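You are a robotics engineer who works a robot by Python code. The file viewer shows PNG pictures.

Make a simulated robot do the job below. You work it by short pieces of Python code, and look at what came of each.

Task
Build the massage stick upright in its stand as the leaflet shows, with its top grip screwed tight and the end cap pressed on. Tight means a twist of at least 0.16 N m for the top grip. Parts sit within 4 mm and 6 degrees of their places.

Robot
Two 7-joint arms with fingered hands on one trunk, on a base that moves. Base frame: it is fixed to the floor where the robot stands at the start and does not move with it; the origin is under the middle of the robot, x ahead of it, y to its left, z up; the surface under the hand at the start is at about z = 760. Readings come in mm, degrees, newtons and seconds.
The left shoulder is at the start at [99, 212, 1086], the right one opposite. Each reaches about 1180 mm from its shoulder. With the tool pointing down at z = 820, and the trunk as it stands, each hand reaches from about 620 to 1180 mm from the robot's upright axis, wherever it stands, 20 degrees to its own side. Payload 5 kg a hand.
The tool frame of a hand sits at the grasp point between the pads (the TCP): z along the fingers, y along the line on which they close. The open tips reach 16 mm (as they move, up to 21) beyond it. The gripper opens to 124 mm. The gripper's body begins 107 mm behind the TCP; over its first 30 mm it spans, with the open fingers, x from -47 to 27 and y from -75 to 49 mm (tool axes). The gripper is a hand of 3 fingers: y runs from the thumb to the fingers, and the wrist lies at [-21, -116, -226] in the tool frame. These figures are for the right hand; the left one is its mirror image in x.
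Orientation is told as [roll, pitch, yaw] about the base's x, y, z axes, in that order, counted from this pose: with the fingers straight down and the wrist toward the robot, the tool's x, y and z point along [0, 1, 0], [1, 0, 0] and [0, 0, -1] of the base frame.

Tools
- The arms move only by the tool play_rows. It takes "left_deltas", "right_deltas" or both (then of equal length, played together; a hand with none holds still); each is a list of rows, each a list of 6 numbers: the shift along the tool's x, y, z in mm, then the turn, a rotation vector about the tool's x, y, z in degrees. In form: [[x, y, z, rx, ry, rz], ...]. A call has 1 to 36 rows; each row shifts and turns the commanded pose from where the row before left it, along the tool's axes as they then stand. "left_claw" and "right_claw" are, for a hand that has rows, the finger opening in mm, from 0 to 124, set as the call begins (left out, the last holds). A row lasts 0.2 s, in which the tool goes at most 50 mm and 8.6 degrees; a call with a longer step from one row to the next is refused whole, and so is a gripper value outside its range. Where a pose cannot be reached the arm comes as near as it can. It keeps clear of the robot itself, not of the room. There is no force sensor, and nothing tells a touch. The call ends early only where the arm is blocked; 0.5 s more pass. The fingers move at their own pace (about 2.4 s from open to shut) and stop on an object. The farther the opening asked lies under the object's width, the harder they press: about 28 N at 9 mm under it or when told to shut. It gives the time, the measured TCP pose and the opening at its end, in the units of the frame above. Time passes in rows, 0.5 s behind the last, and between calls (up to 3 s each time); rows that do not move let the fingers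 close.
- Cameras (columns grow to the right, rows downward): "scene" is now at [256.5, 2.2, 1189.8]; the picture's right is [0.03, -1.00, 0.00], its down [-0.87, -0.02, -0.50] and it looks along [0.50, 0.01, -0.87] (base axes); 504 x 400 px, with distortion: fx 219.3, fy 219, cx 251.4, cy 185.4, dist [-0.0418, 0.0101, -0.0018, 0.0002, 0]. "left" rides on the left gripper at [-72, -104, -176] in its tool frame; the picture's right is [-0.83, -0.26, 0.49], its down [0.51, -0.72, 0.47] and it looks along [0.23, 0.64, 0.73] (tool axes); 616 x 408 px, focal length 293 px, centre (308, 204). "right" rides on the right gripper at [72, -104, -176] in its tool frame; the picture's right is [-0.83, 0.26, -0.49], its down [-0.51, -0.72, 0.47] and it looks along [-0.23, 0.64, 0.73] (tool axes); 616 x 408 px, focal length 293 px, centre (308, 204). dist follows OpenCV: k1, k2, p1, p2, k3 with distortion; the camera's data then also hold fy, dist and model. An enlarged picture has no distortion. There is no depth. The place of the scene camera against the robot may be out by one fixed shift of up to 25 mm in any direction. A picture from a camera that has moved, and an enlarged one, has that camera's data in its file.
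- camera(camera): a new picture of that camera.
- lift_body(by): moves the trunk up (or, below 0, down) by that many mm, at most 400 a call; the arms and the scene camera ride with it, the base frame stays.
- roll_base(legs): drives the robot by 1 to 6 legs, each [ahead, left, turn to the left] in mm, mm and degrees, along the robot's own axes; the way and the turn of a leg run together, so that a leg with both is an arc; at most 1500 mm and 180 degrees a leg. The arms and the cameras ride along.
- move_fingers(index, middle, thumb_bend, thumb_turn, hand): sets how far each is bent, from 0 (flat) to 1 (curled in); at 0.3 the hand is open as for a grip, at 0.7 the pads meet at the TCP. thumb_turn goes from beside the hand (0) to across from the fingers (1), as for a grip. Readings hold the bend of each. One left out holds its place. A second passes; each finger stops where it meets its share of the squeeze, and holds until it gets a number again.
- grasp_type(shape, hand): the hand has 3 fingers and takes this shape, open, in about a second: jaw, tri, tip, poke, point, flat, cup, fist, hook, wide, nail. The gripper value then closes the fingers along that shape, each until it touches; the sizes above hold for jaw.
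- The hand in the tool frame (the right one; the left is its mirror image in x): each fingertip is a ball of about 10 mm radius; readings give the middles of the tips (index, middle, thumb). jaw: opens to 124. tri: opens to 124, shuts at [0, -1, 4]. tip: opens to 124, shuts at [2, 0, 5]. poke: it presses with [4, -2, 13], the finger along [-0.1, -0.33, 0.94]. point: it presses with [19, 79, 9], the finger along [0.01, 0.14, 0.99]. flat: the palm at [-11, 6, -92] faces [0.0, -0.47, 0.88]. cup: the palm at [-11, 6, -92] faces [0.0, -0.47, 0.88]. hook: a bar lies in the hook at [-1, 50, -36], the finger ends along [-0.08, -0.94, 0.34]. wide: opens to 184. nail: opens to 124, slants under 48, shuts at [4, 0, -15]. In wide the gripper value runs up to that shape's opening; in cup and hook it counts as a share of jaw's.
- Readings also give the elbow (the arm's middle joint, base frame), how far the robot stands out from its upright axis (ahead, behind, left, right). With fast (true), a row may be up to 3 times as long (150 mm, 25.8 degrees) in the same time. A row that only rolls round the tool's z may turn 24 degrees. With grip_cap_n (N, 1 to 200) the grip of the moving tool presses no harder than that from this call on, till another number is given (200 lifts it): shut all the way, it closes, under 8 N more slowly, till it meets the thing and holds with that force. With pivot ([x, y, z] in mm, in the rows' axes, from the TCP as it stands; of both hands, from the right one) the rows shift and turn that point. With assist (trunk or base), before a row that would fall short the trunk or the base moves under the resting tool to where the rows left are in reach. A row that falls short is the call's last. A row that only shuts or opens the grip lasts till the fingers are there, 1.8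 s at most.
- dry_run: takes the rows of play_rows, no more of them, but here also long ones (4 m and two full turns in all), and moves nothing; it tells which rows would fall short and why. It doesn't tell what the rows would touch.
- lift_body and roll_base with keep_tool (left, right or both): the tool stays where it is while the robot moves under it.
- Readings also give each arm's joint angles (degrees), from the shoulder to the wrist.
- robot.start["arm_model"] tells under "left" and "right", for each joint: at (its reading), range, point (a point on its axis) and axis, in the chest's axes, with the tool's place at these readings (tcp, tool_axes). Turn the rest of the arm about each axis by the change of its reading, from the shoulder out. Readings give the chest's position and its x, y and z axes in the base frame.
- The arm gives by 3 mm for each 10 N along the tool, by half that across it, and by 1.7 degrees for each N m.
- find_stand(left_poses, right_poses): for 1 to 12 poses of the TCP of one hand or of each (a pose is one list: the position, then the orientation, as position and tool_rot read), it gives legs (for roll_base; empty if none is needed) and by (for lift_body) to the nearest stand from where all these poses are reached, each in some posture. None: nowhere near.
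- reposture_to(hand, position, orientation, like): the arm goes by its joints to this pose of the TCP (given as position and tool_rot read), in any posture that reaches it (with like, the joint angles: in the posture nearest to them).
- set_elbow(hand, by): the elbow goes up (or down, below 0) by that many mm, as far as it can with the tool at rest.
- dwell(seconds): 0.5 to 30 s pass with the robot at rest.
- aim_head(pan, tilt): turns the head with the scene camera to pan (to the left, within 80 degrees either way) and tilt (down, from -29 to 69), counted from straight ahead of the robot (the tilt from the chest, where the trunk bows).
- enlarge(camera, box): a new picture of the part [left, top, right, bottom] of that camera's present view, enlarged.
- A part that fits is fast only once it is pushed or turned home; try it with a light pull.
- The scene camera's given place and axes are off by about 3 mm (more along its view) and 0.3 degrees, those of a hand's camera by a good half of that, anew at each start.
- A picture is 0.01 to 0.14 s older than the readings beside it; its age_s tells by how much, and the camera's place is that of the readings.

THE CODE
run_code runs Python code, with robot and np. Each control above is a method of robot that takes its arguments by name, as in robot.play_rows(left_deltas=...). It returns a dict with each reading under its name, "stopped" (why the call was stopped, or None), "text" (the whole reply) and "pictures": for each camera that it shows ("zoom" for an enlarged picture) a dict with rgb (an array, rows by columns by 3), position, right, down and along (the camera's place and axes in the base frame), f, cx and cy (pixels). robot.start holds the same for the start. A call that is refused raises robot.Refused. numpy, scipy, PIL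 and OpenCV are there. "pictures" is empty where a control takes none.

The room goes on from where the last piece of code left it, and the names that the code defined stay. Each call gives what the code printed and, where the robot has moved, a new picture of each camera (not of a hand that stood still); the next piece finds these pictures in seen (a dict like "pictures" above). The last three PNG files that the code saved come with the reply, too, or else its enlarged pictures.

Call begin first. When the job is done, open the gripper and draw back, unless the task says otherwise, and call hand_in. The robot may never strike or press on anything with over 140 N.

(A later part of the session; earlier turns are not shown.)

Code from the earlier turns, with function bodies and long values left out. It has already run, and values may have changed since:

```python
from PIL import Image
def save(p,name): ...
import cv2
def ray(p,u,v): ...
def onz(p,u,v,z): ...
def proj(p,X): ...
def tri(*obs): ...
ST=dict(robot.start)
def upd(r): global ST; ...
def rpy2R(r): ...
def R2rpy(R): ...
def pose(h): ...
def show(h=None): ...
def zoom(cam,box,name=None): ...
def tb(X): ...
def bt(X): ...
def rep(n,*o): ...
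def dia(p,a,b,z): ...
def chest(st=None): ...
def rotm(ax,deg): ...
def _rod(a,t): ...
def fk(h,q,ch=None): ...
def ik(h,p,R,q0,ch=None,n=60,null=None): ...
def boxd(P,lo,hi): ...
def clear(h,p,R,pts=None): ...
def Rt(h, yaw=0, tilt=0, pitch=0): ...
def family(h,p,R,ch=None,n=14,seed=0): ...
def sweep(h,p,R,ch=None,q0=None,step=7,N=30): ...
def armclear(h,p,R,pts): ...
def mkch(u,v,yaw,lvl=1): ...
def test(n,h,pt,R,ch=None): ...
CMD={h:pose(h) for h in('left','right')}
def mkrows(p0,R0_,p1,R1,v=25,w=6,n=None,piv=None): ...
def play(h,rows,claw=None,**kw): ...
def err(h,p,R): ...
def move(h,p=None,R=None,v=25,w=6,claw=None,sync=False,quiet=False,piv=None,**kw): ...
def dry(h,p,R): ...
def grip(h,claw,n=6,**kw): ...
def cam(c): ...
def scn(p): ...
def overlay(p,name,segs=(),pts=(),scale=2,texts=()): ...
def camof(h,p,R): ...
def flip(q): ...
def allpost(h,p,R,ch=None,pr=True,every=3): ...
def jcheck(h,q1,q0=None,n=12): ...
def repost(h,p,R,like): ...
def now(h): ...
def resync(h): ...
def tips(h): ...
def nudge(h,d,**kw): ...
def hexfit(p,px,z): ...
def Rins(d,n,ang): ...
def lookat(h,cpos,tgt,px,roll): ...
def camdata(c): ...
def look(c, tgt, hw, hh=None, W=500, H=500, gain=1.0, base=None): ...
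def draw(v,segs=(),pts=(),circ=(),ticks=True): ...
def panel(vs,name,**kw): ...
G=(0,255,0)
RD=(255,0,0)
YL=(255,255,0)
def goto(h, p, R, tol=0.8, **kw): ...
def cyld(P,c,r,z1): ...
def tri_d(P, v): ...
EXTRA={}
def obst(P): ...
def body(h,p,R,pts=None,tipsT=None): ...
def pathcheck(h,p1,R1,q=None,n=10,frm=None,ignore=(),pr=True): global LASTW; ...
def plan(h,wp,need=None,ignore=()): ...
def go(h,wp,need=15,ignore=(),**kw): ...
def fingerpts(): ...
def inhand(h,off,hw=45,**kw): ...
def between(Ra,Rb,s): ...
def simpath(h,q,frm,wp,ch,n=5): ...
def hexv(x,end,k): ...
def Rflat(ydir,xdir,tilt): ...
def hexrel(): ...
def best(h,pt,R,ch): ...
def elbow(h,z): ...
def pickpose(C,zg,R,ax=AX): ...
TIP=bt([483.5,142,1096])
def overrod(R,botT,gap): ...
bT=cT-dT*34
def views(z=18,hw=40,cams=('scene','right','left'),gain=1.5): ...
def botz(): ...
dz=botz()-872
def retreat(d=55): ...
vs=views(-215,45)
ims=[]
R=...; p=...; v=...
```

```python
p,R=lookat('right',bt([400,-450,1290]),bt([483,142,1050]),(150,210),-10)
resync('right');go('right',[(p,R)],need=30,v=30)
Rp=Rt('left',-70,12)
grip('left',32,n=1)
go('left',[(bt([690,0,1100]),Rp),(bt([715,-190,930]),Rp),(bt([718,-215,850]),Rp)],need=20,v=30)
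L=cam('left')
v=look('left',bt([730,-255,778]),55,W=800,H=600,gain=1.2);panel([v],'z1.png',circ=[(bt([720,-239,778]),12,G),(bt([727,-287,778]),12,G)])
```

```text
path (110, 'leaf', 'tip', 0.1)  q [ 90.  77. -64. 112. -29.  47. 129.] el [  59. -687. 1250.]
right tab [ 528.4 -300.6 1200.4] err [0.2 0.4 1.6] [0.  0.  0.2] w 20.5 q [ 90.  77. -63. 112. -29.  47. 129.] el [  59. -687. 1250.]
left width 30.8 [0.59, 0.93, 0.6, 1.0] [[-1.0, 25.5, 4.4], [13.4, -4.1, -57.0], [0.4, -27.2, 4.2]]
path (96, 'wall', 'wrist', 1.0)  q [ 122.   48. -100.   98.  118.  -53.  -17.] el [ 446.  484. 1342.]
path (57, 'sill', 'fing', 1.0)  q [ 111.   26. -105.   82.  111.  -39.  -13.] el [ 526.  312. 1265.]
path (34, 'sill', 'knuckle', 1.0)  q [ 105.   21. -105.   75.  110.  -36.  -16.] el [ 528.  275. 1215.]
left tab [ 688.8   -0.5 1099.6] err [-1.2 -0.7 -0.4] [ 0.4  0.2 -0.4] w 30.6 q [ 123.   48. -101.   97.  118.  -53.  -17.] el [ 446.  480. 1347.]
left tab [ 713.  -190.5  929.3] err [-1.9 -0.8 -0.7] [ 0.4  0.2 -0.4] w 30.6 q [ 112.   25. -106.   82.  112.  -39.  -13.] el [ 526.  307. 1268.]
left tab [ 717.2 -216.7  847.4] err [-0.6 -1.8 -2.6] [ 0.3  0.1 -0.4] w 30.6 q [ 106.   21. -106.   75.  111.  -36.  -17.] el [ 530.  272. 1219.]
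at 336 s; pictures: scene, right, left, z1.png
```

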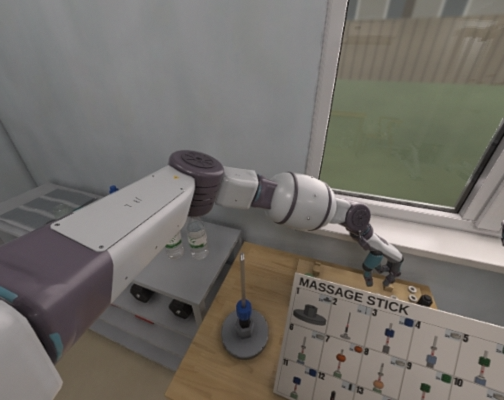

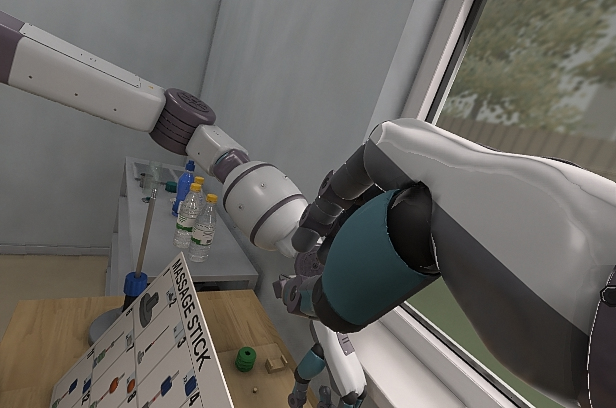

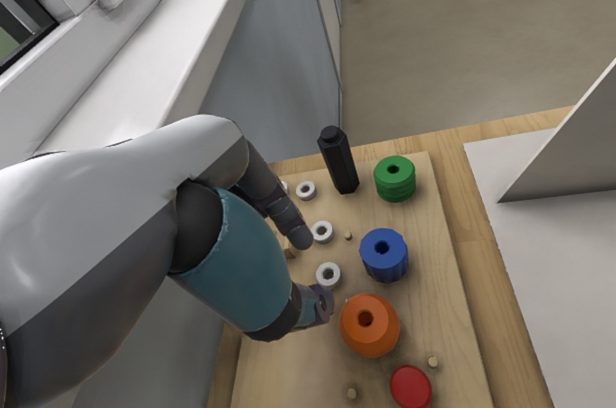

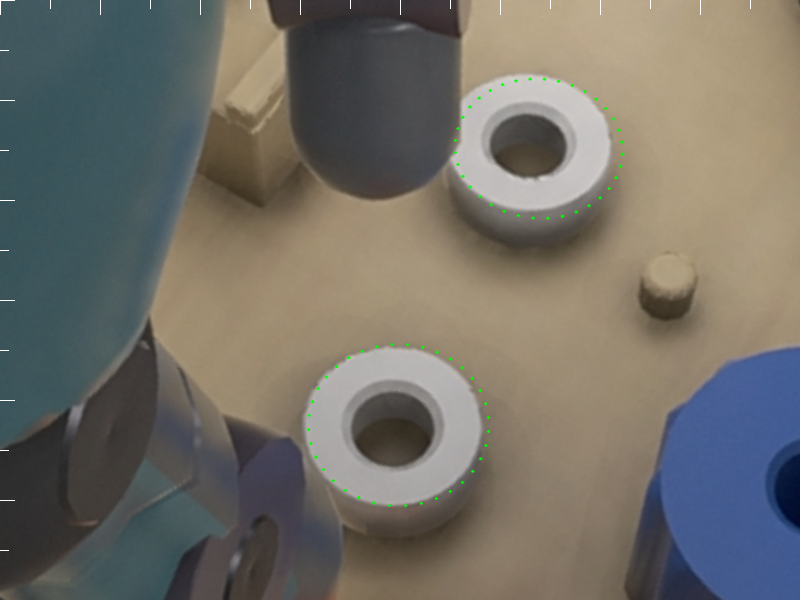

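```python
C=onz(v,393,425,778);print(tb(C),tb(onz(v,529,141,778)))
Rp=Rt('left',-90,10)
AXs=np.array([-0.8,-0.3,4.6])
pg=pickpose(C,779.5,Rp,AXs)
go('left',[(pg+[0,0,45],Rp)],need=10,v=20)
E=[err('left',*CMD['left'])[0]]
go('left',[(pg+[0,0,18],Rp)],need=5,v=10)
E.append(err('left',*CMD['left'])[0])
p,R=pose('left')
v=look('left',C+[0,0,5],40,W=600,H=600,gain=1.2);panel([v],'z1.png',circ=[(C,12,G)],pts=[(bt(t),RD) for t in tips('left')]+[(bt(t-[0,0,18]),YL) for t in tips('left')])
```

```text
[ 720.4 -238.4  778. ] [ 728.6 -287.1  778. ]
path (26, 'wall', 'wrist', 1.0)  q [100.  14. -98.  61. 119. -51. -46.] el [ 525.  215. 1173.]
left tab [ 719.4 -238.3  828.4] err [-2.6  0.  -0.5] [-0.1  0.2 -0.2] w 30.6 q [100.  14. -98.  61. 119. -51. -46.] el [ 524.  219. 1172.]
path (23, 'rod', 'fore', 1.0)  q [ 98.  13. -98.  59. 119. -50. -48.] el [ 521.  208. 1156.]
left tab [ 720.1 -240.1  801.3] err [-1.7 -1.7 -0.6] [-0.1  0.3 -0.2] w 30.6 q [ 98.  13. -98.  59. 118. -50. -48.] el [ 522.  209. 1155.]
at 338 s; pictures: scene, left, z1.png
```

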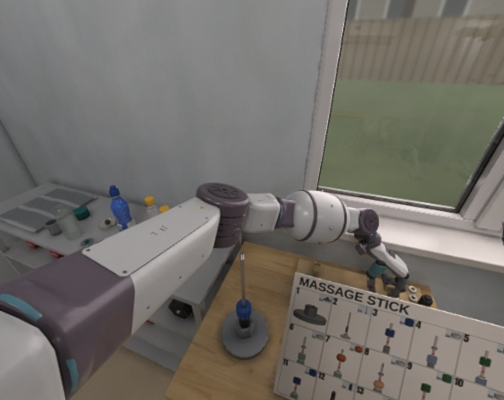

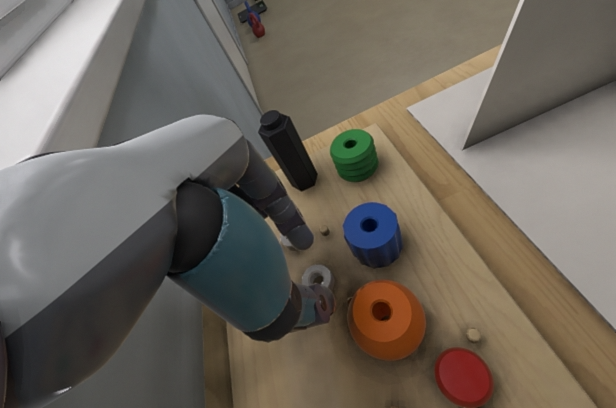

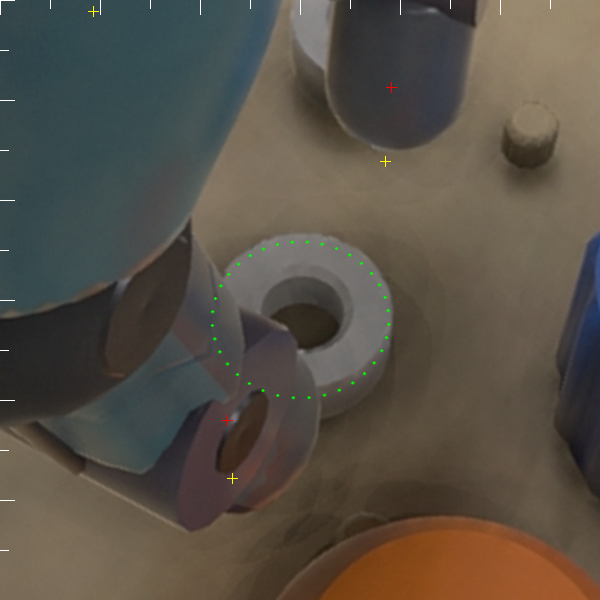

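```python
elbow('left',1240);now('left')
v=look('left',C+[0,0,5],40,W=600,H=600,gain=1.2)
def findring(v,C0,z,r=12,rh=6.6):
    # refine the centre of a light ring's top face by its edges
    g=cv2.GaussianBlur(cv2.cvtColor(v['rgb'],cv2.COLOR_RGB2GRAY).astype('float32'),(0,0),1.2)
    t=np.linspace(0,2*np.pi,72,endpoint=False);e=np.stack([np.cos(t),np.sin(t),0*t],1)
    def samp(P):
        m=proj(v,P).astype('float32');return cv2.remap(g,m[None,:,0],m[None,:,1],cv2.INTER_LINEAR)[0]
    b=None
    for dx in np.arange(-4,4.01,.25):
        for dy in np.arange(-4,4.01,.25):
            c=np.array([C0[0]+dx,C0[1]+dy,z]);s=np.clip(samp(c+e*(r-.9))-samp(c+e*(r+.4)),-10,20).mean()+np.clip(samp(c+e*(rh+.6))-samp(c+e*(rh-.6)),-10,20).mean()
            if b is None or s>b[0]:b=(s,c)
    return b[1]
C=findring(v,C,778);print(tb(C));i0=draw(v,circ=[(C,12,G),(C,6.6,G)])
pg=pickpose(C,779.5,Rp,AXs)
goto('left',pg,Rp,v=5);print(tips('left')-tb(C));now('left')
v1=look('left',C+[0,0,5],40,W=600,H=600,gain=1.2)
Image.fromarray(np.hstack([i0,draw(v1,circ=[(C,12,G)],pts=[(bt(t),RD) for t in tips('left')])])).save('z1.png')
```

```text
elbow [ 534.   178.3 1235.9] [ 109.    9. -124.   59.  150.  -40.  -61.]
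clear [(26, 'table', 'tip'), (27, 'sill', 'hand'), (27, 'wall', 'wrist')] elz 1235.9
[ 720.4 -240.1  778. ]
left tab [ 722.6 -239.8  787.2] err [0.5 0.8 3.3] [ 0.  -0.3 -0.1] w 30.7 q [ 106.    9. -119.   57.  144.  -42.  -59.] el [ 528.  178. 1208.]
[[  0.5 -25.1   5. ]
 [ 25.1   4.4  63.1]
 [  2.   27.6   5. ]]
clear [(12, 'table', 'tip'), (22, 'sill', 'flange'), (27, 'wall', 'wrist')] elz 1208.0
at 341 s; pictures: scene, left, z1.png
```

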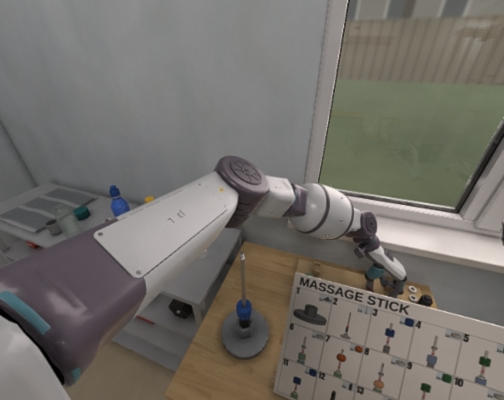

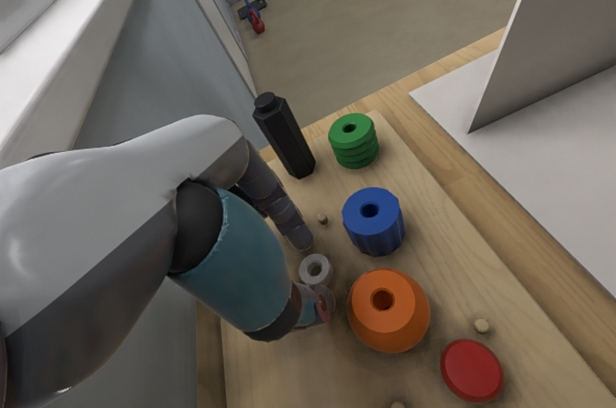

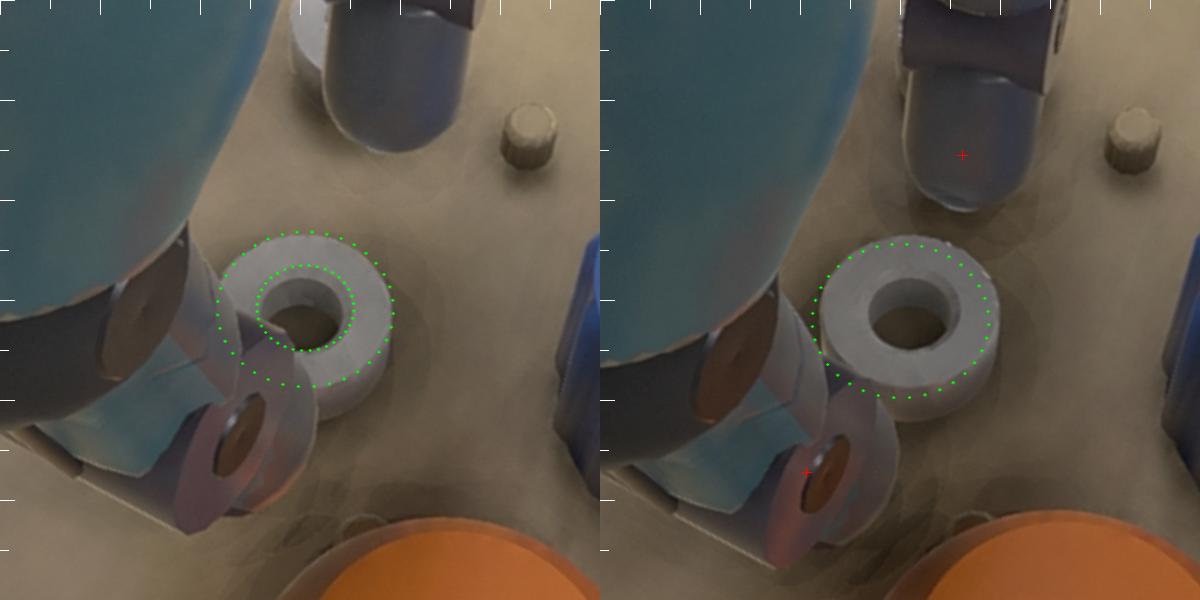

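```python
BOX=[270,215,370,335]
def zz(): 
    z=zoom('left',BOX);return z,cv2.GaussianBlur(cv2.cvtColor(np.asarray(z['rgb']).astype('uint8'),cv2.COLOR_RGB2GRAY).astype('float32'),(0,0),1)
def shift(a,b,c,r=22,s=14):
    x,y=np.round(c).astype(int);T=a[y-r:y+r,x-r:x+r];M=cv2.matchTemplate(b[y-r-s:y+r+s,x-r-s:x+r+s],T,cv2.TM_CCOEFF_NORMED)
    j,i=np.unravel_index(M.argmax(),M.shape);j=min(max(j,1),2*s-1);i=min(max(i,1),2*s-1)
    f=lambda l,m,r_:(l-r_)/(2*(l-2*m+r_)+1e-9)
    return np.array([i-s+f(*M[j,i-1:i+2]),j-s+f(*M[j-1:j+2,i])])
z0,g0=zz();L=cam('left')
def tozoom(z,u,v):
    o,d=ray(L,u,v);return proj(z,o+d*200)
feat={'ring':tozoom(z0,316,268),'idx':tozoom(z0,304,243),'thumb':tozoom(z0,322,308)}
print(z0['f']/230,'px/mm')
for i in range(4):
    nudge('left',[0,0,-1.3],quiet=True);z1,g1=zz()
    print(round(pose('left')[0][2],1),{k:shift(g0,g1,c).round(1).tolist() for k,c in feat.items()},ST['left_fingertips'][0],ST['left_fingertips'][2])
save(z1,'z1.png')
```

```text
4.330869565217391 px/mm
787.1 {'ring': [1.3, 0.2], 'idx': [0.4, 0.3], 'thumb': [1.0, 0.0]} [-1.0, 25.5, 4.4] [0.4, -27.2, 4.2]
787.1 {'ring': [1.3, 1.2], 'idx': [-0.0, 0.9], 'thumb': [0.8, 1.2]} [-1.1, 25.4, 5.3] [0.4, -27.2, 4.2]
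784.8 {'ring': [0.9, 2.0], 'idx': [0.2, 1.2], 'thumb': [0.8, 2.4]} [-1.1, 25.4, 5.3] [0.4, -27.2, 4.2]
784.6 {'ring': [0.9, 1.2], 'idx': [-0.3, -0.2], 'thumb': [0.8, 2.1]} [-1.1, 25.4, 5.3] [0.4, -27.2, 4.2]
at 343 s; pictures: scene, z1.png
```

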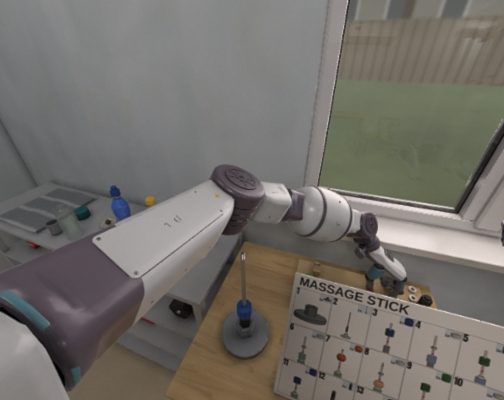

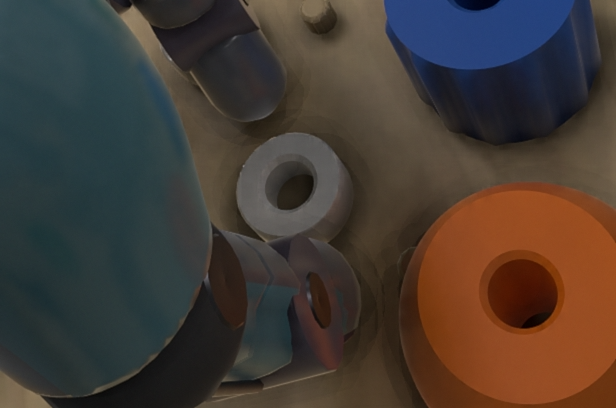

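```python
nudge('left',[0,0,6.2],v=4)
z0,g0=zz()
grip('left',0,n=4,grip_cap_n=4);grip('left',None,n=3)
z1,g1=zz()
nudge('left',[0,0,12],v=4);print(ST['left_width'],ST['left_fingertips'])
z2,g2_=zz()
Image.fromarray(np.hstack([z['rgb'][:,120:480] for z in(z0,z1,z2)])).save('z1.png')
```

```text
left tab [ 723.  -240.3  786.9] err [0.9 0.3 2. ] [ 0.3 -0.4 -0.2] w 33.3 q [ 103.   10. -113.   57.  136.  -44.  -55.] el [ 531.  186. 1192.]
left width 17.8 [0.63, 0.95, 0.64, 1.0] [[-2.2, 18.6, 5.0], [13.0, -5.2, -60.7], [-0.3, -20.0, 3.6]]
left width 17.7 [0.63, 0.98, 0.65, 1.0] [[-2.8, 18.4, 4.8], [12.4, -3.5, -66.0], [-0.3, -20.0, 3.6]]
left tab [ 720.4 -240.1  796.2] err [-1.7  0.1 -0.7] [ 0.1 -0.4 -0.2] w 18.3 q [ 104.   11. -113.   58.  135.  -44.  -54.] el [ 531.  195. 1201.]
18.3 [[-1.6, 19.3, 4.9], [12.9, -3.9, -65.5], [-0.4, -19.3, 4.5]]
at 347 s; pictures: scene, left, z1.png
```

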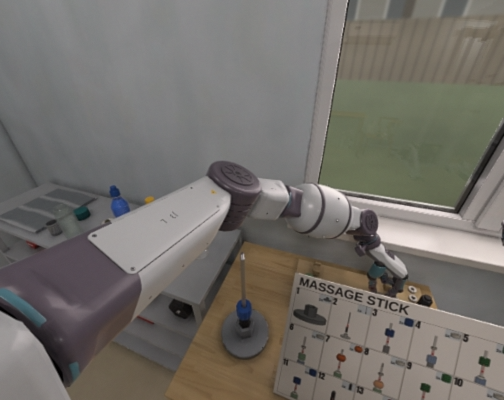

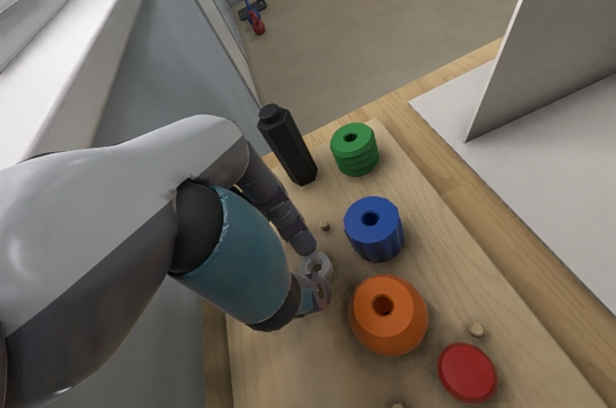

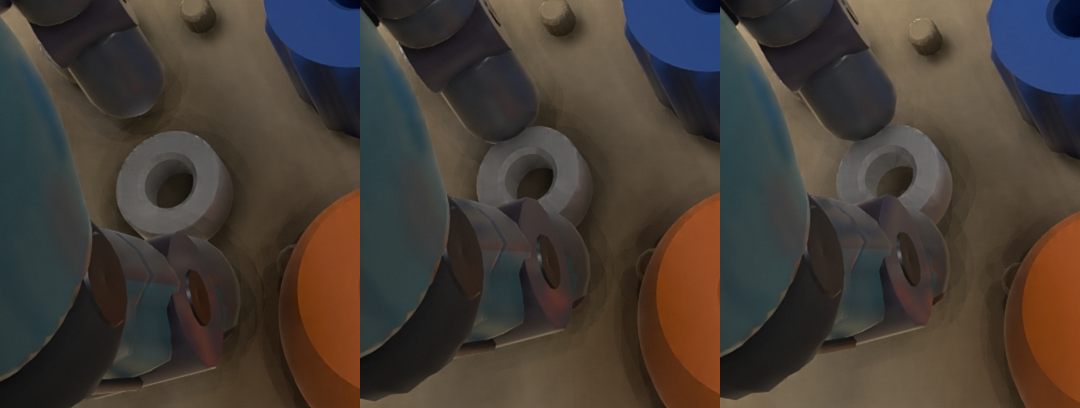

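```python
ims=[z2['rgb'][:,120:480]]
for i in range(2):
    upd(robot.dwell(seconds=7));z3,g3=zz();ims.append(z3['rgb'][:,120:480])
    print(ST['left_width'],ST['left_fingertips'],shift(g2_,g3,(295,165)))
Image.fromarray(np.hstack(ims)).save('z1.png')
```

```text
18.3 [[-1.6, 19.3, 4.9], [12.9, -3.9, -65.5], [-0.4, -19.3, 4.5]] [0. 0.]
18.7 [[-3.3, 18.6, 5.1], [12.4, -2.8, -64.0], [-0.2, -20.2, 3.7]] [1.7 2.8]
at 361 s; pictures: scene, z1.png
```

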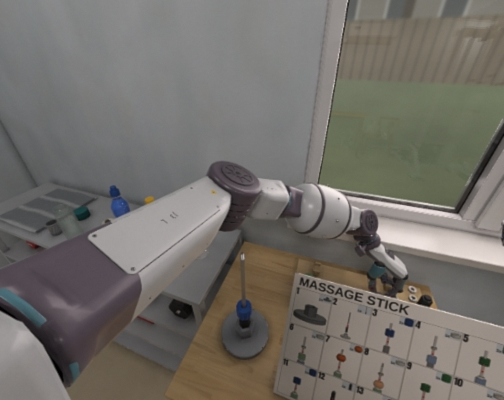

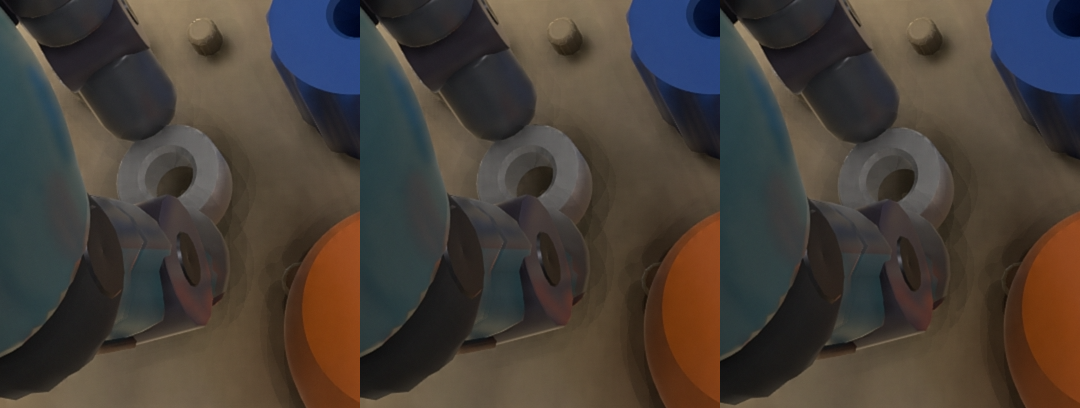

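```python
p,R=CMD['left']
go('left',[(p+bt([5,45,0]),R),(p+bt([6,90,0]),R)],need=8,v=15)
nudge('left',[0,0,-11.5],v=4)
z0,g0=zz()
grip('left',26,n=1);grip('left',34,n=1)
nudge('left',[0,0,35],v=12)
upd(robot.grasp_type(shape='nail',hand='left'));grip('left',35,n=2)
v=look('left',bt([727,-150,778]),40,W=600,H=600,gain=1.2)
C=findring(v,bt([727,-150,778]),778);print(tb(C));panel([v],'z1.png',circ=[(C,12,G),(C,6.6,G)])
```

```text
path (20, 'sill', 'hand', 0.9)  q [ 105.   15. -112.   62.  135.  -44.  -56.] el [ 531.  229. 1202.]
path (19, 'sill', 'hand', 0.4)  q [ 105.   20. -113.   65.  135.  -44.  -57.] el [ 528.  268. 1207.]
left tab [ 726.3 -193.9  795.9] err [-0.9  1.4 -1. ] [ 0.2 -0.4 -0.2] w 18.7 q [ 104.   16. -111.   62.  134.  -45.  -55.] el [ 530.  229. 1201.]
left tab [ 727.  -150.3  796.4] err [-1.  -0.  -0.5] [ 0.2 -0.4 -0.2] w 19.4 q [ 104.   20. -111.   65.  133.  -45.  -57.] el [ 528.  269. 1204.]
left tab [ 727.3 -149.5  787.2] err [-0.8  0.8  1.8] [ 0.2 -0.4 -0.2] w 19.7 q [ 104.   20. -112.   64.  134.  -44.  -58.] el [ 525.  266. 1201.]
left width 27.0 [0.61, 0.97, 0.61, 1.0] [[-1.9, 22.7, 5.3], [12.4, -2.8, -64.0], [-0.2, -23.5, 3.0]]
left width 38.3 [0.59, 0.94, 0.56, 1.0] [[-0.5, 25.8, 5.0], [11.9, -3.8, -57.3], [-0.2, -30.9, 3.2]]
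left tab [ 726.9 -149.1  819.8] err [-1.3  1.2 -0.6] [ 0.2 -0.4 -0.2] w 32.6 q [ 107.   21. -112.   68.  134.  -45.  -56.] el [ 528.  274. 1222.]
left width 36.0 [0.7, 0.93, 0.5, 1.0] [[-3.4, 26.4, -14.9], [12.7, -4.1, -57.2], [-3.2, -28.8, -17.1]]
[ 725.7 -151.6  778. ]
at 372 s; pictures: scene, left, z1.png
```

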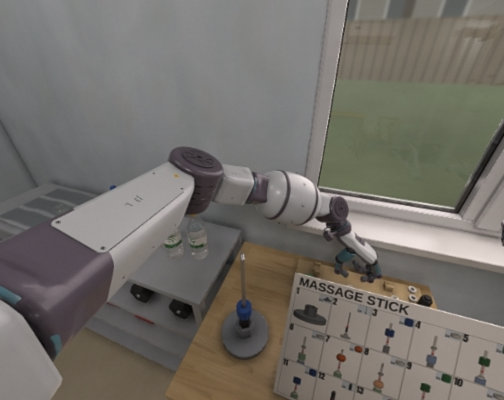

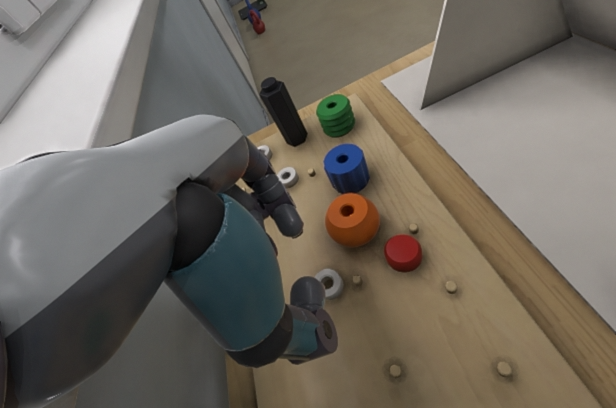

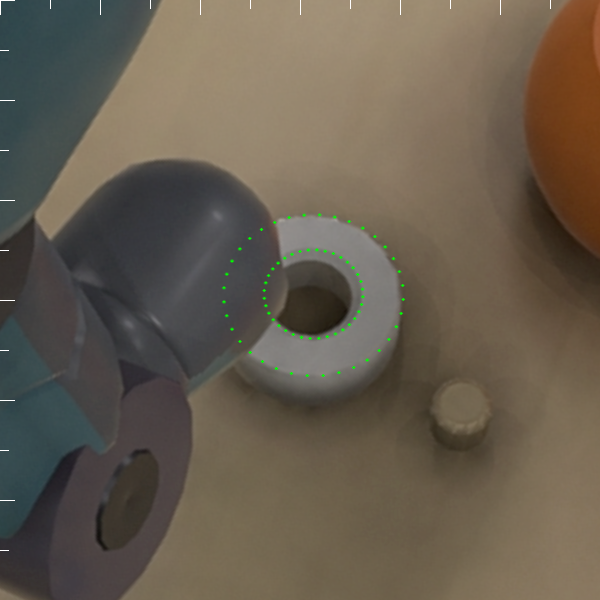

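```python
Rp=Rt('left',-80,0)
AXn=np.array([-4.2,-0.8,-5.])
pg=pickpose(C,768.3,Rp,AXn)
go('left',[(pg+[0,0,22],Rp)],need=5,v=12)
v=look('left',C,40,W=600,H=600,gain=1.2);C=findring(v,C,778);print(tb(C));i0=draw(v,circ=[(C,12,G),(C,6.6,G)])
pg=pickpose(C,768.3,Rp,AXn)
goto('left',pg,Rp,v=6);print(tips('left')-tb(C));now('left')
BOX=[255,195,355,315]
z0,g0=zz()
grip('left',0,n=4,grip_cap_n=5);grip('left',None,n=2)
z1,g1=zz()
nudge('left',[0,0,14],v=5);print(ST['left_width'],ST['left_fingertips'])
z2,g2_=zz()
upd(robot.dwell(seconds=10));z3,g3=zz();print(ST['left_width'],ST['left_fingertips'])
Image.fromarray(np.hstack([z['rgb'][:,120:480] for z in(z0,z1,z2,z3)])).save('z1.png');Image.fromarray(i0).save('z2.png')
```

```text
path (26, 'wall', 'wrist', 0.1)  q [ 111.   21. -124.   77.  124.  -23.  -39.] el [ 532.  279. 1253.]
left tab [ 728.8 -151.9  786.1] err [-1.2 -0.4  0.8] [ 0.3  0.2 -0.2] w 35.9 q [ 112.   21. -124.   77.  124.  -23.  -39.] el [ 529.  278. 1254.]
[ 724.5 -151.4  778. ]
left tab [ 729.5 -151.8  764.8] err [-0.4 -0.7  2.3] [ 0.2 -0.3  0. ] w 36.4 q [ 109.   21. -123.   76.  123.  -22.  -39.] el [ 530.  278. 1236.]
[[  5.5 -28.5   2.9]
 [ 16.4   6.   44.1]
 [ -3.4  27.4   3.8]]
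clear [(10, 'table', 'tip'), (46, 'sill', 'flange'), (78, 'leaf', 'fore')] elz 1236.4
left width 19.2 [0.73, 0.99, 0.5, 1.0] [[-5.4, 17.8, -14.7], [12.5, -4.3, -67.2], [-3.3, -20.8, -16.8]]
left width 19.4 [0.73, 0.99, 0.5, 1.0] [[-5.4, 17.8, -14.7], [11.4, -4.2, -68.8], [-2.3, -21.1, -16.4]]
left tab [ 730.1 -149.8  776.2] err [-0.1  1.4 -0.3] [ 0.2 -0.3  0. ] w 18.4 q [ 111.   21. -124.   77.  124.  -22.  -39.] el [ 530.  279. 1249.]
18.4 [[-5.4, 17.8, -14.7], [12.8, -4.6, -64.8], [-2.8, -21.8, -16.8]]
18.4 [[-5.4, 17.8, -14.7], [12.8, -4.6, -64.8], [-2.8, -21.8, -16.8]]
at 387 s; pictures: scene, left, z1.png, z2.png
```

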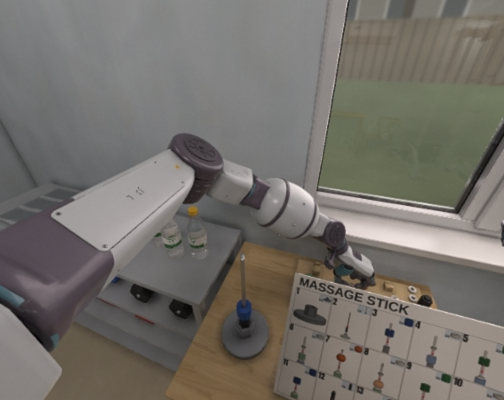

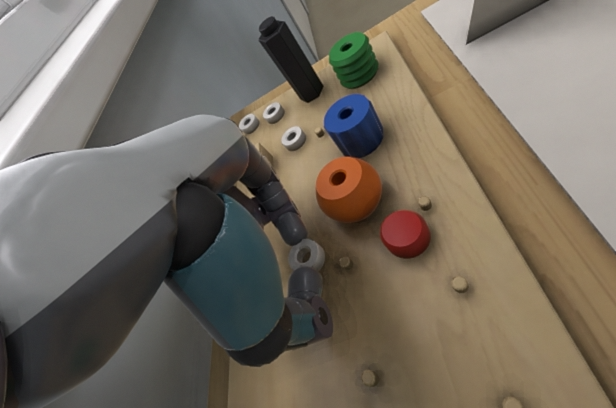

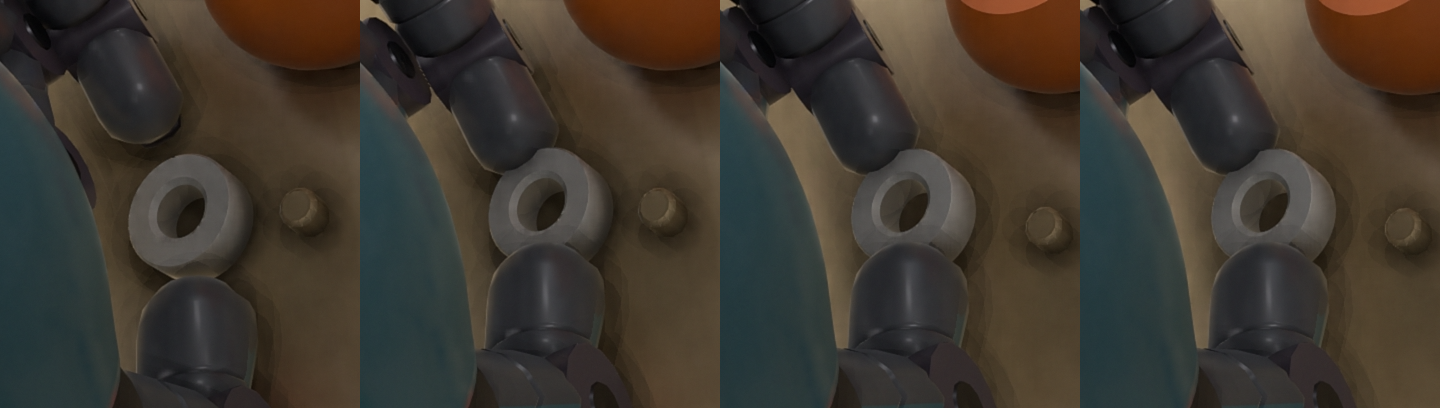

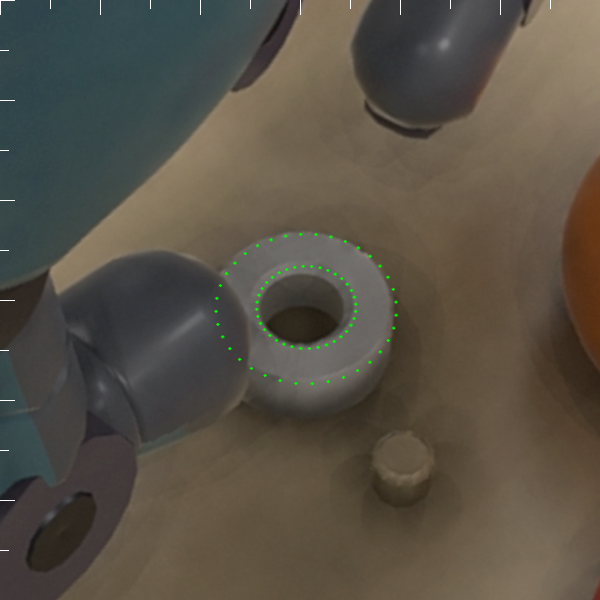

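```python
bT=AXn.copy()
Rr_=Rt('left',-75,0)
wp=[(bt([715,-130,860]),Rp),(bt([670,20,940]),Rr_),(bt([600,130,1115]),Rr_),(overrod(Rr_,bT,15),Rr_)]
go('left',wp,need=10,ignore=[('rod','tip')],v=28,quiet=True);now('left');show('left')
vs=views(12,30);panel(vs,'z1.png',segs=[(TIP-[0,0,50],TIP+[0,0,80],G)])
```

```text
path (29, 'table', 'tip', 0.1)  q [ 120.   25. -126.   86.  123.  -23.  -34.] el [ 525.  313. 1318.]
path (54, 'leaf', 'cam', 0.2)  q [ 134.   43. -135.  105.  120.  -23.  -29.] el [ 454.  453. 1397.]
path (55, 'rod', 'cam', 0.1)  q [ 157.   62. -136.  118.  122.  -42.  -30.] el [ 315.  580. 1440.]
path (116, 'leaf', 'tip', 0.6)  q [ 167.   72. -143.  134.  111.  -44.  -18.] el [ 247.  630. 1405.]
clear [(16, 'rod', 'tip'), (121, 'leaf', 'fing'), (208, 'stack', 'tip')] elz 1343.8
left [459.7, 214.5, 1107.1] [0.2, 0.2, -66.6] w 17.9 q [147.8, 76.9, -120.0, 134.4, 106.3, -51.5, -14.4] el [152.5, 669.5, 1343.8]
t 395.8 stopped None base [-30.5, 2.0, 0.0] chest [10.7, -0.4, 1290.2] [0.9193, 0.0, -0.3936]
at 396 s; pictures: scene, left, z1.png
```

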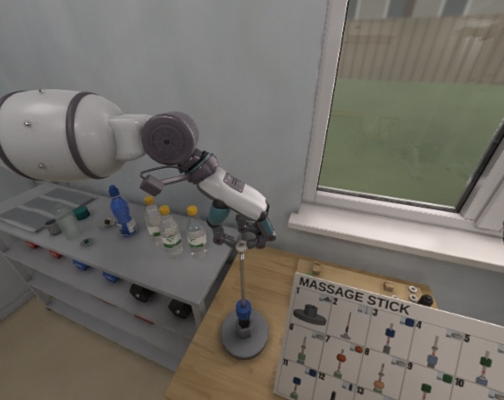

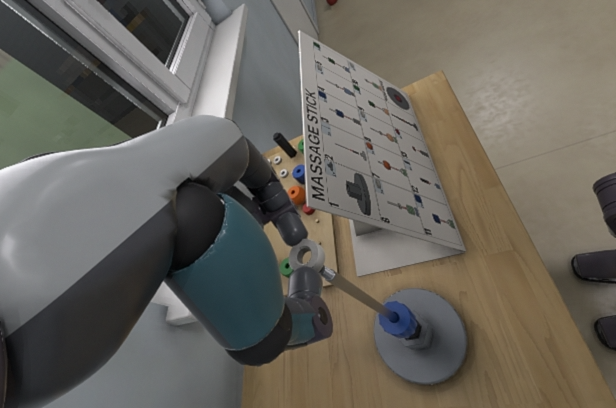

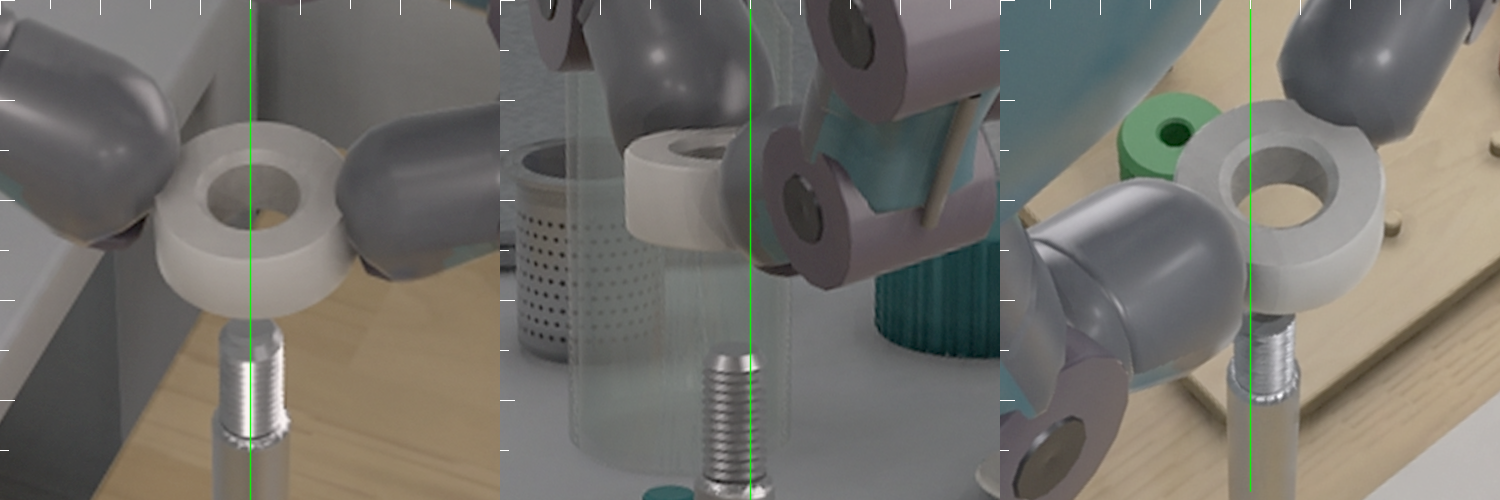

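```python
nudge('left',[1.2,0.5,-10],v=8,quiet=True)
nudge('left',[0,0,-32],v=4)
vs=views(-15,35);panel(vs,'z1.png',segs=[(TIP-[0,0,50],TIP+[0,0,80],G)])
```

```text
left tab [ 488.7  143.  1063.5] err [-0.3  0.2 -0.5] [ 0.2 -0.  -0.3] w 18.0 q [ 143.   77. -121.  134.  102.  -48.  -15.] el [ 256.  642. 1333.]
at 399 s; pictures: scene, left, z1.png
```

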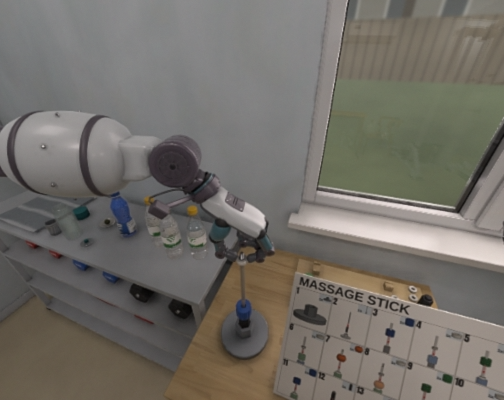

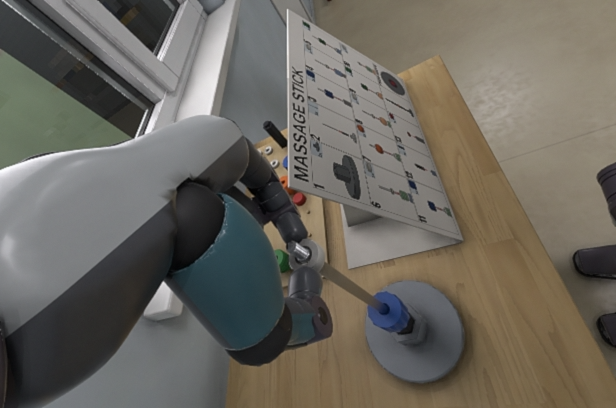

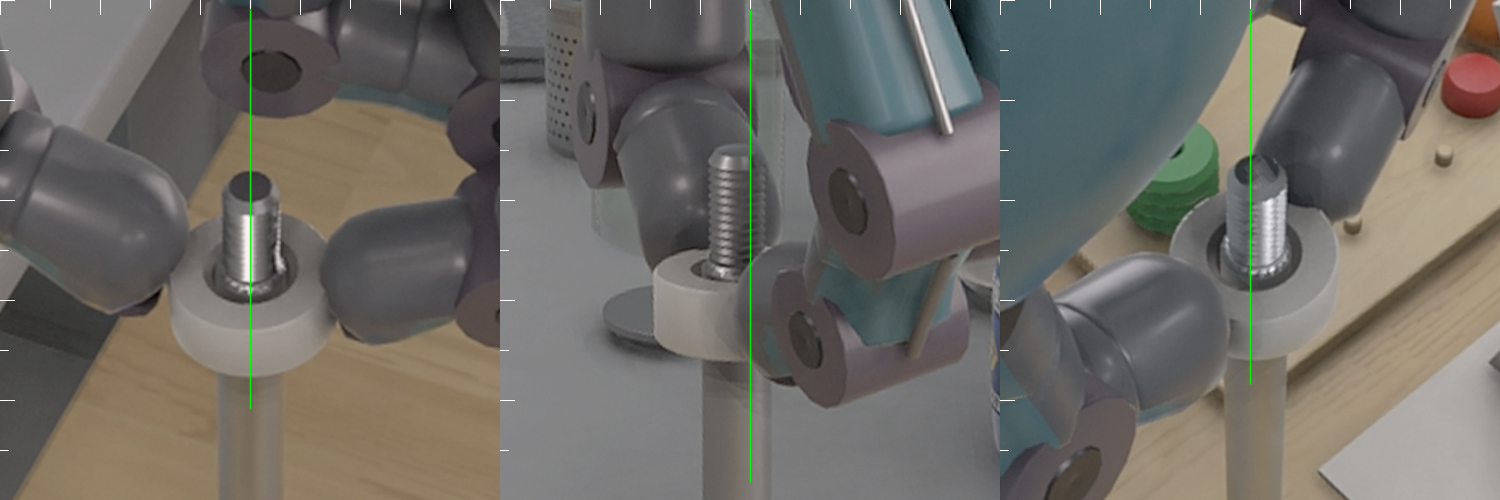

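```python
nudge('left',[0,0,-8],v=4,quiet=True)
piv=np.array([-4.2,-0.8,-13.])
p,R=CMD['left'];c=p+R@piv
Rn=Rt('left',-68,29)
plan('left',[(c-Rn@piv,Rn)],need=10,ignore=['rod'])
move('left',c-Rn@piv,Rn,w=3,piv=piv);print(ST['left_fingertips'])
vs=views(-25,35);panel(vs,'z1.png',segs=[(TIP-[0,0,50],TIP+[0,0,80],G)])
```

```text
path (75, 'leaf', 'fing', 1.0)  q [ 136.   75. -121.  122.  131.  -52.  -21.] el [ 278.  630. 1325.]
left tab [ 481.9  142.3 1056.9] err [-0.9  1.4  1.3] [ 0.3 -0.3 -0.3] w 17.2 q [ 134.   75. -119.  122.  130.  -52.  -21.] el [ 278.  630. 1320.]
[[-5.0, 17.7, -14.2], [12.8, -4.6, -64.8], [-3.3, -20.6, -15.6]]
at 402 s; pictures: scene, left, z1.png
```

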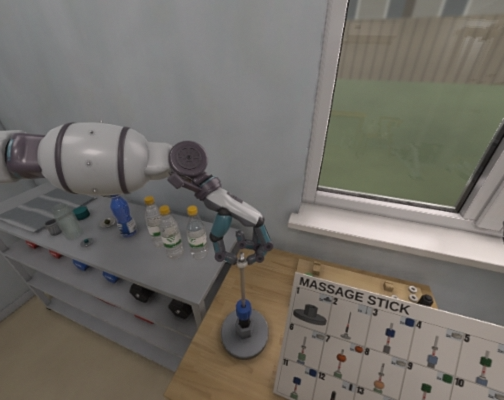

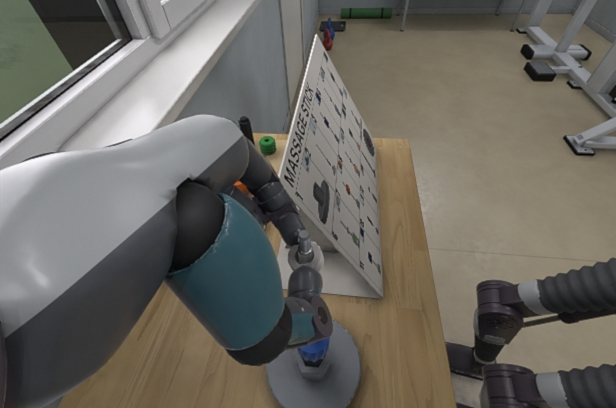

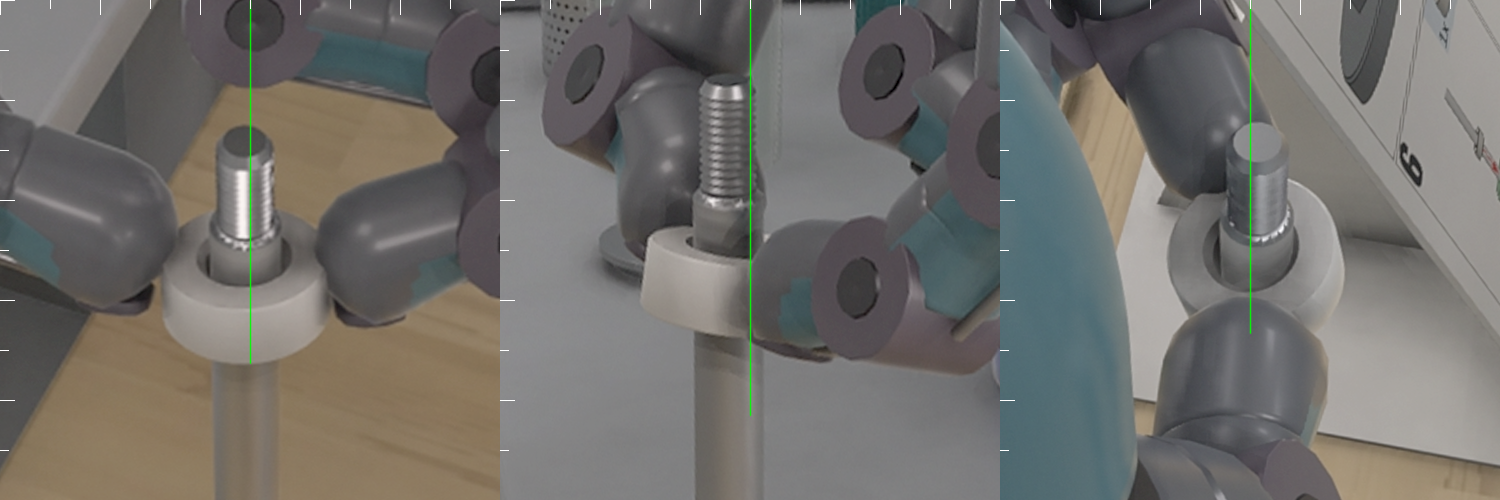

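```python
c=c+bt([1,-0.7,0])
for t in(33,27):
    Rn=Rt('left',-62,t);move('left',c-Rn@piv,Rn,w=3,piv=piv,quiet=True)
print(c[2])
go('left',[(CMD['left'][0]-[0,0,75],Rn)],need=10,ignore=['rod'],v=8)
vs=views(-45,70,cams=('scene','right'));panel(vs,'z1.png',segs=[(TIP-[0,0,150],TIP+[0,0,80],G)]);print(ST['left_width'])
dz=(c[2]-75)-(903+8+7)
go('left',[(CMD['left'][0]-[0,0,dz],Rn)],need=-50,ignore=['rod','stack'],v=8)
vs=views(-185,35);panel(vs,'z2.png',segs=[(TIP-[0,0,300],TIP+[0,0,80],G)])
```

```text
1069.0
path (48, 'leaf', 'fing', 0.9)  q [ 127.   75. -123.  123.  122.  -41.  -19.] el [ 277.  632. 1307.]
left tab [483.2 141.5 980.7] err [-1.2  1.3  0.2] [-0.1 -0.2 -0.2] w 15.5 q [ 128.   75. -123.  123.  122.  -41.  -19.] el [ 278.  631. 1304.]
15.5
path (48, 'leaf', 'fing', 0.1)  q [ 120.   72. -125.  120.  122.  -34.  -25.] el [ 300.  620. 1290.]
left tab [483.6 141.7 904.1] err [-0.8  1.5 -0.4] [-0.1 -0.2 -0.2] w 15.5 q [ 117.   73. -121.  120.  121.  -36.  -25.] el [ 298.  619. 1280.]
at 409 s; pictures: scene, left, z1.png, z2.png
```

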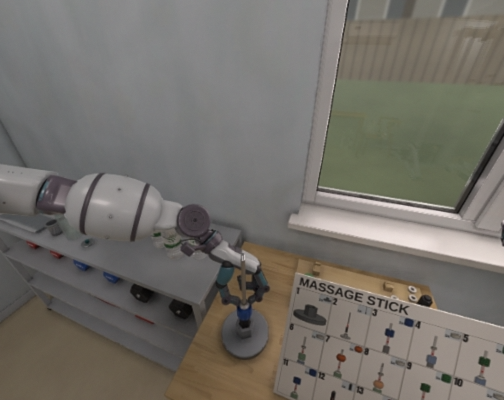

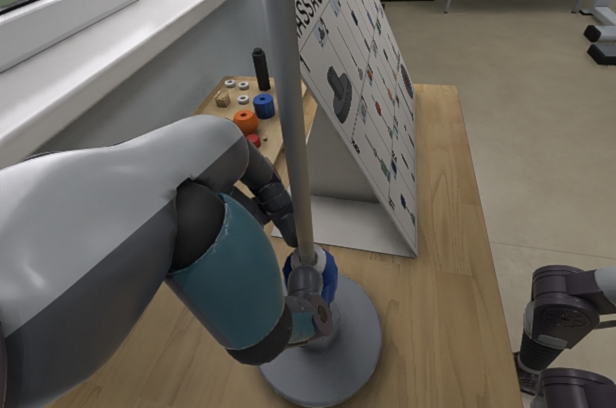

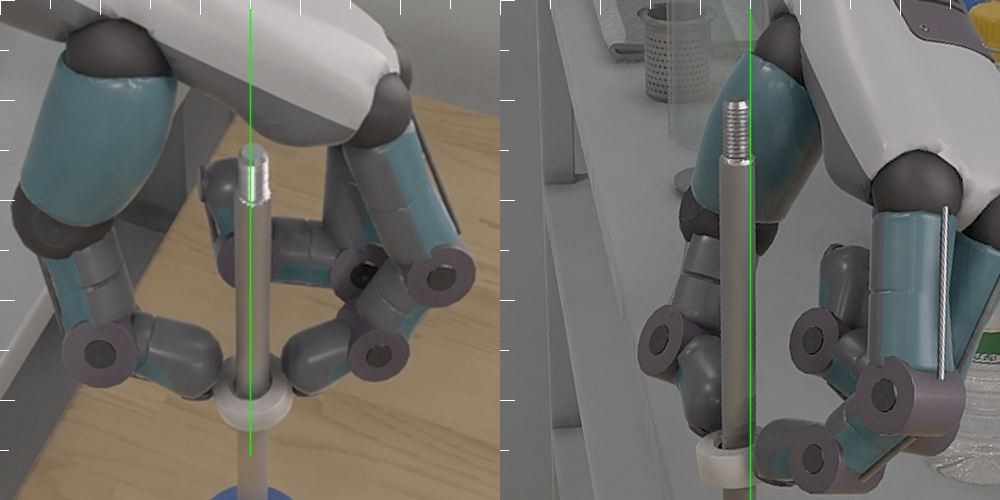

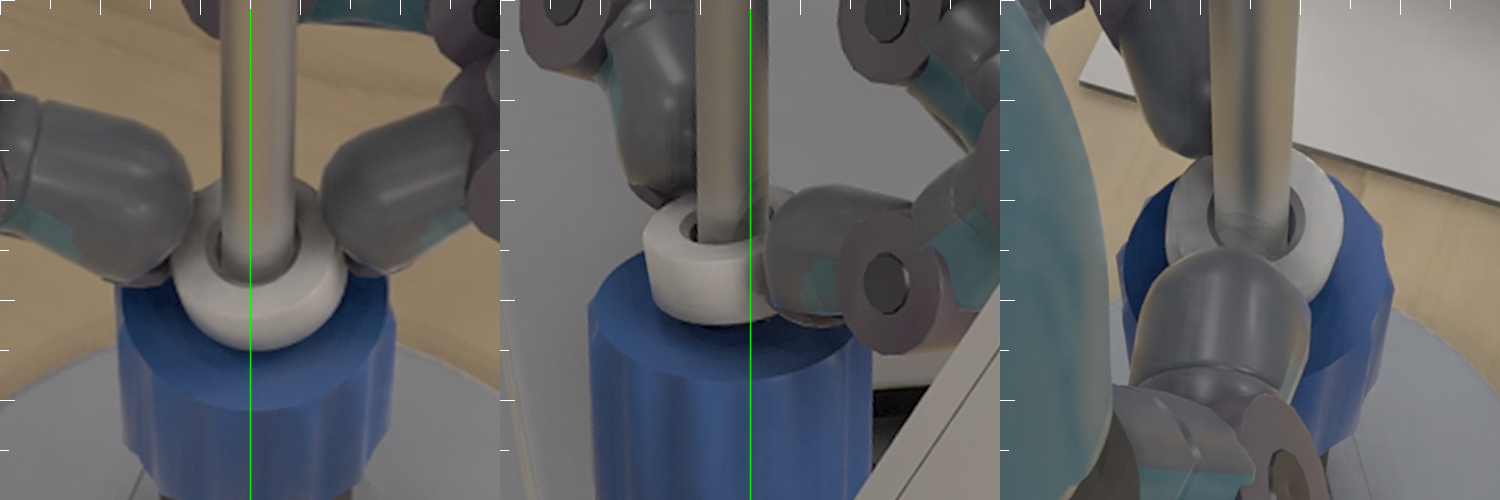

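```python
nudge('left',[0,0,-1.5],quiet=True)
grip('left',30,n=1);grip('left',44,n=1)
retreat(55)
vs=views(-185,35);panel(vs,'z2.png',segs=[(TIP-[0,0,300],TIP+[0,0,80],G)])
EXTRA['stack']=((483,142),22,913)
Rp=Rt('left',-38,30)
go('left',[(bt([610,170,960]),Rt('left',-50,30))],need=10,v=25,quiet=True)
upd(robot.grasp_type(shape='tri',hand='left'));grip('left',54,n=1)
C=bt([701,-10,802])
plan('left',[(C+[0,25,90],Rp),(pickpose(C,789,Rp),Rp)])
print(best('left',[701,-10,792],Rp,None))
```

```text
left width 29.1 [0.71, 0.94, 0.5, 1.0] [[-5.0, 25.4, -15.0], [12.6, -4.6, -58.6], [-2.9, -25.9, -15.6]]
left width 43.6 [0.66, 0.93, 0.48, 1.0] [[-4.3, 32.4, -15.0], [13.0, -3.3, -57.0], [-2.7, -31.9, -15.9]]
path (49, 'stack', 'tip', 0.1)  q [ 121.   70. -117.  106.  132.  -40.  -22.] el [ 316.  609. 1296.]
left width 53.9 [0.53, 0.53, 0.53, 1.0] [[-12.7, 35.2, 5.3], [12.1, 35.8, 5.1], [-0.8, -38.4, 3.9]]
path (31, 'sill', 'fing', 1.0)  q [ 118.   48. -123.   96.  128.  -19.   -3.] el [ 447.  486. 1294.]
path (11, 'table', 'tip', 1.0)  q [ 106.   44. -119.   90.  128.  -15.   -9.] el [ 464.  455. 1225.]
((11, 'table', 'tip'), 49, (915, 1265), 89)
at 417 s; pictures: scene, left, z2.png
```

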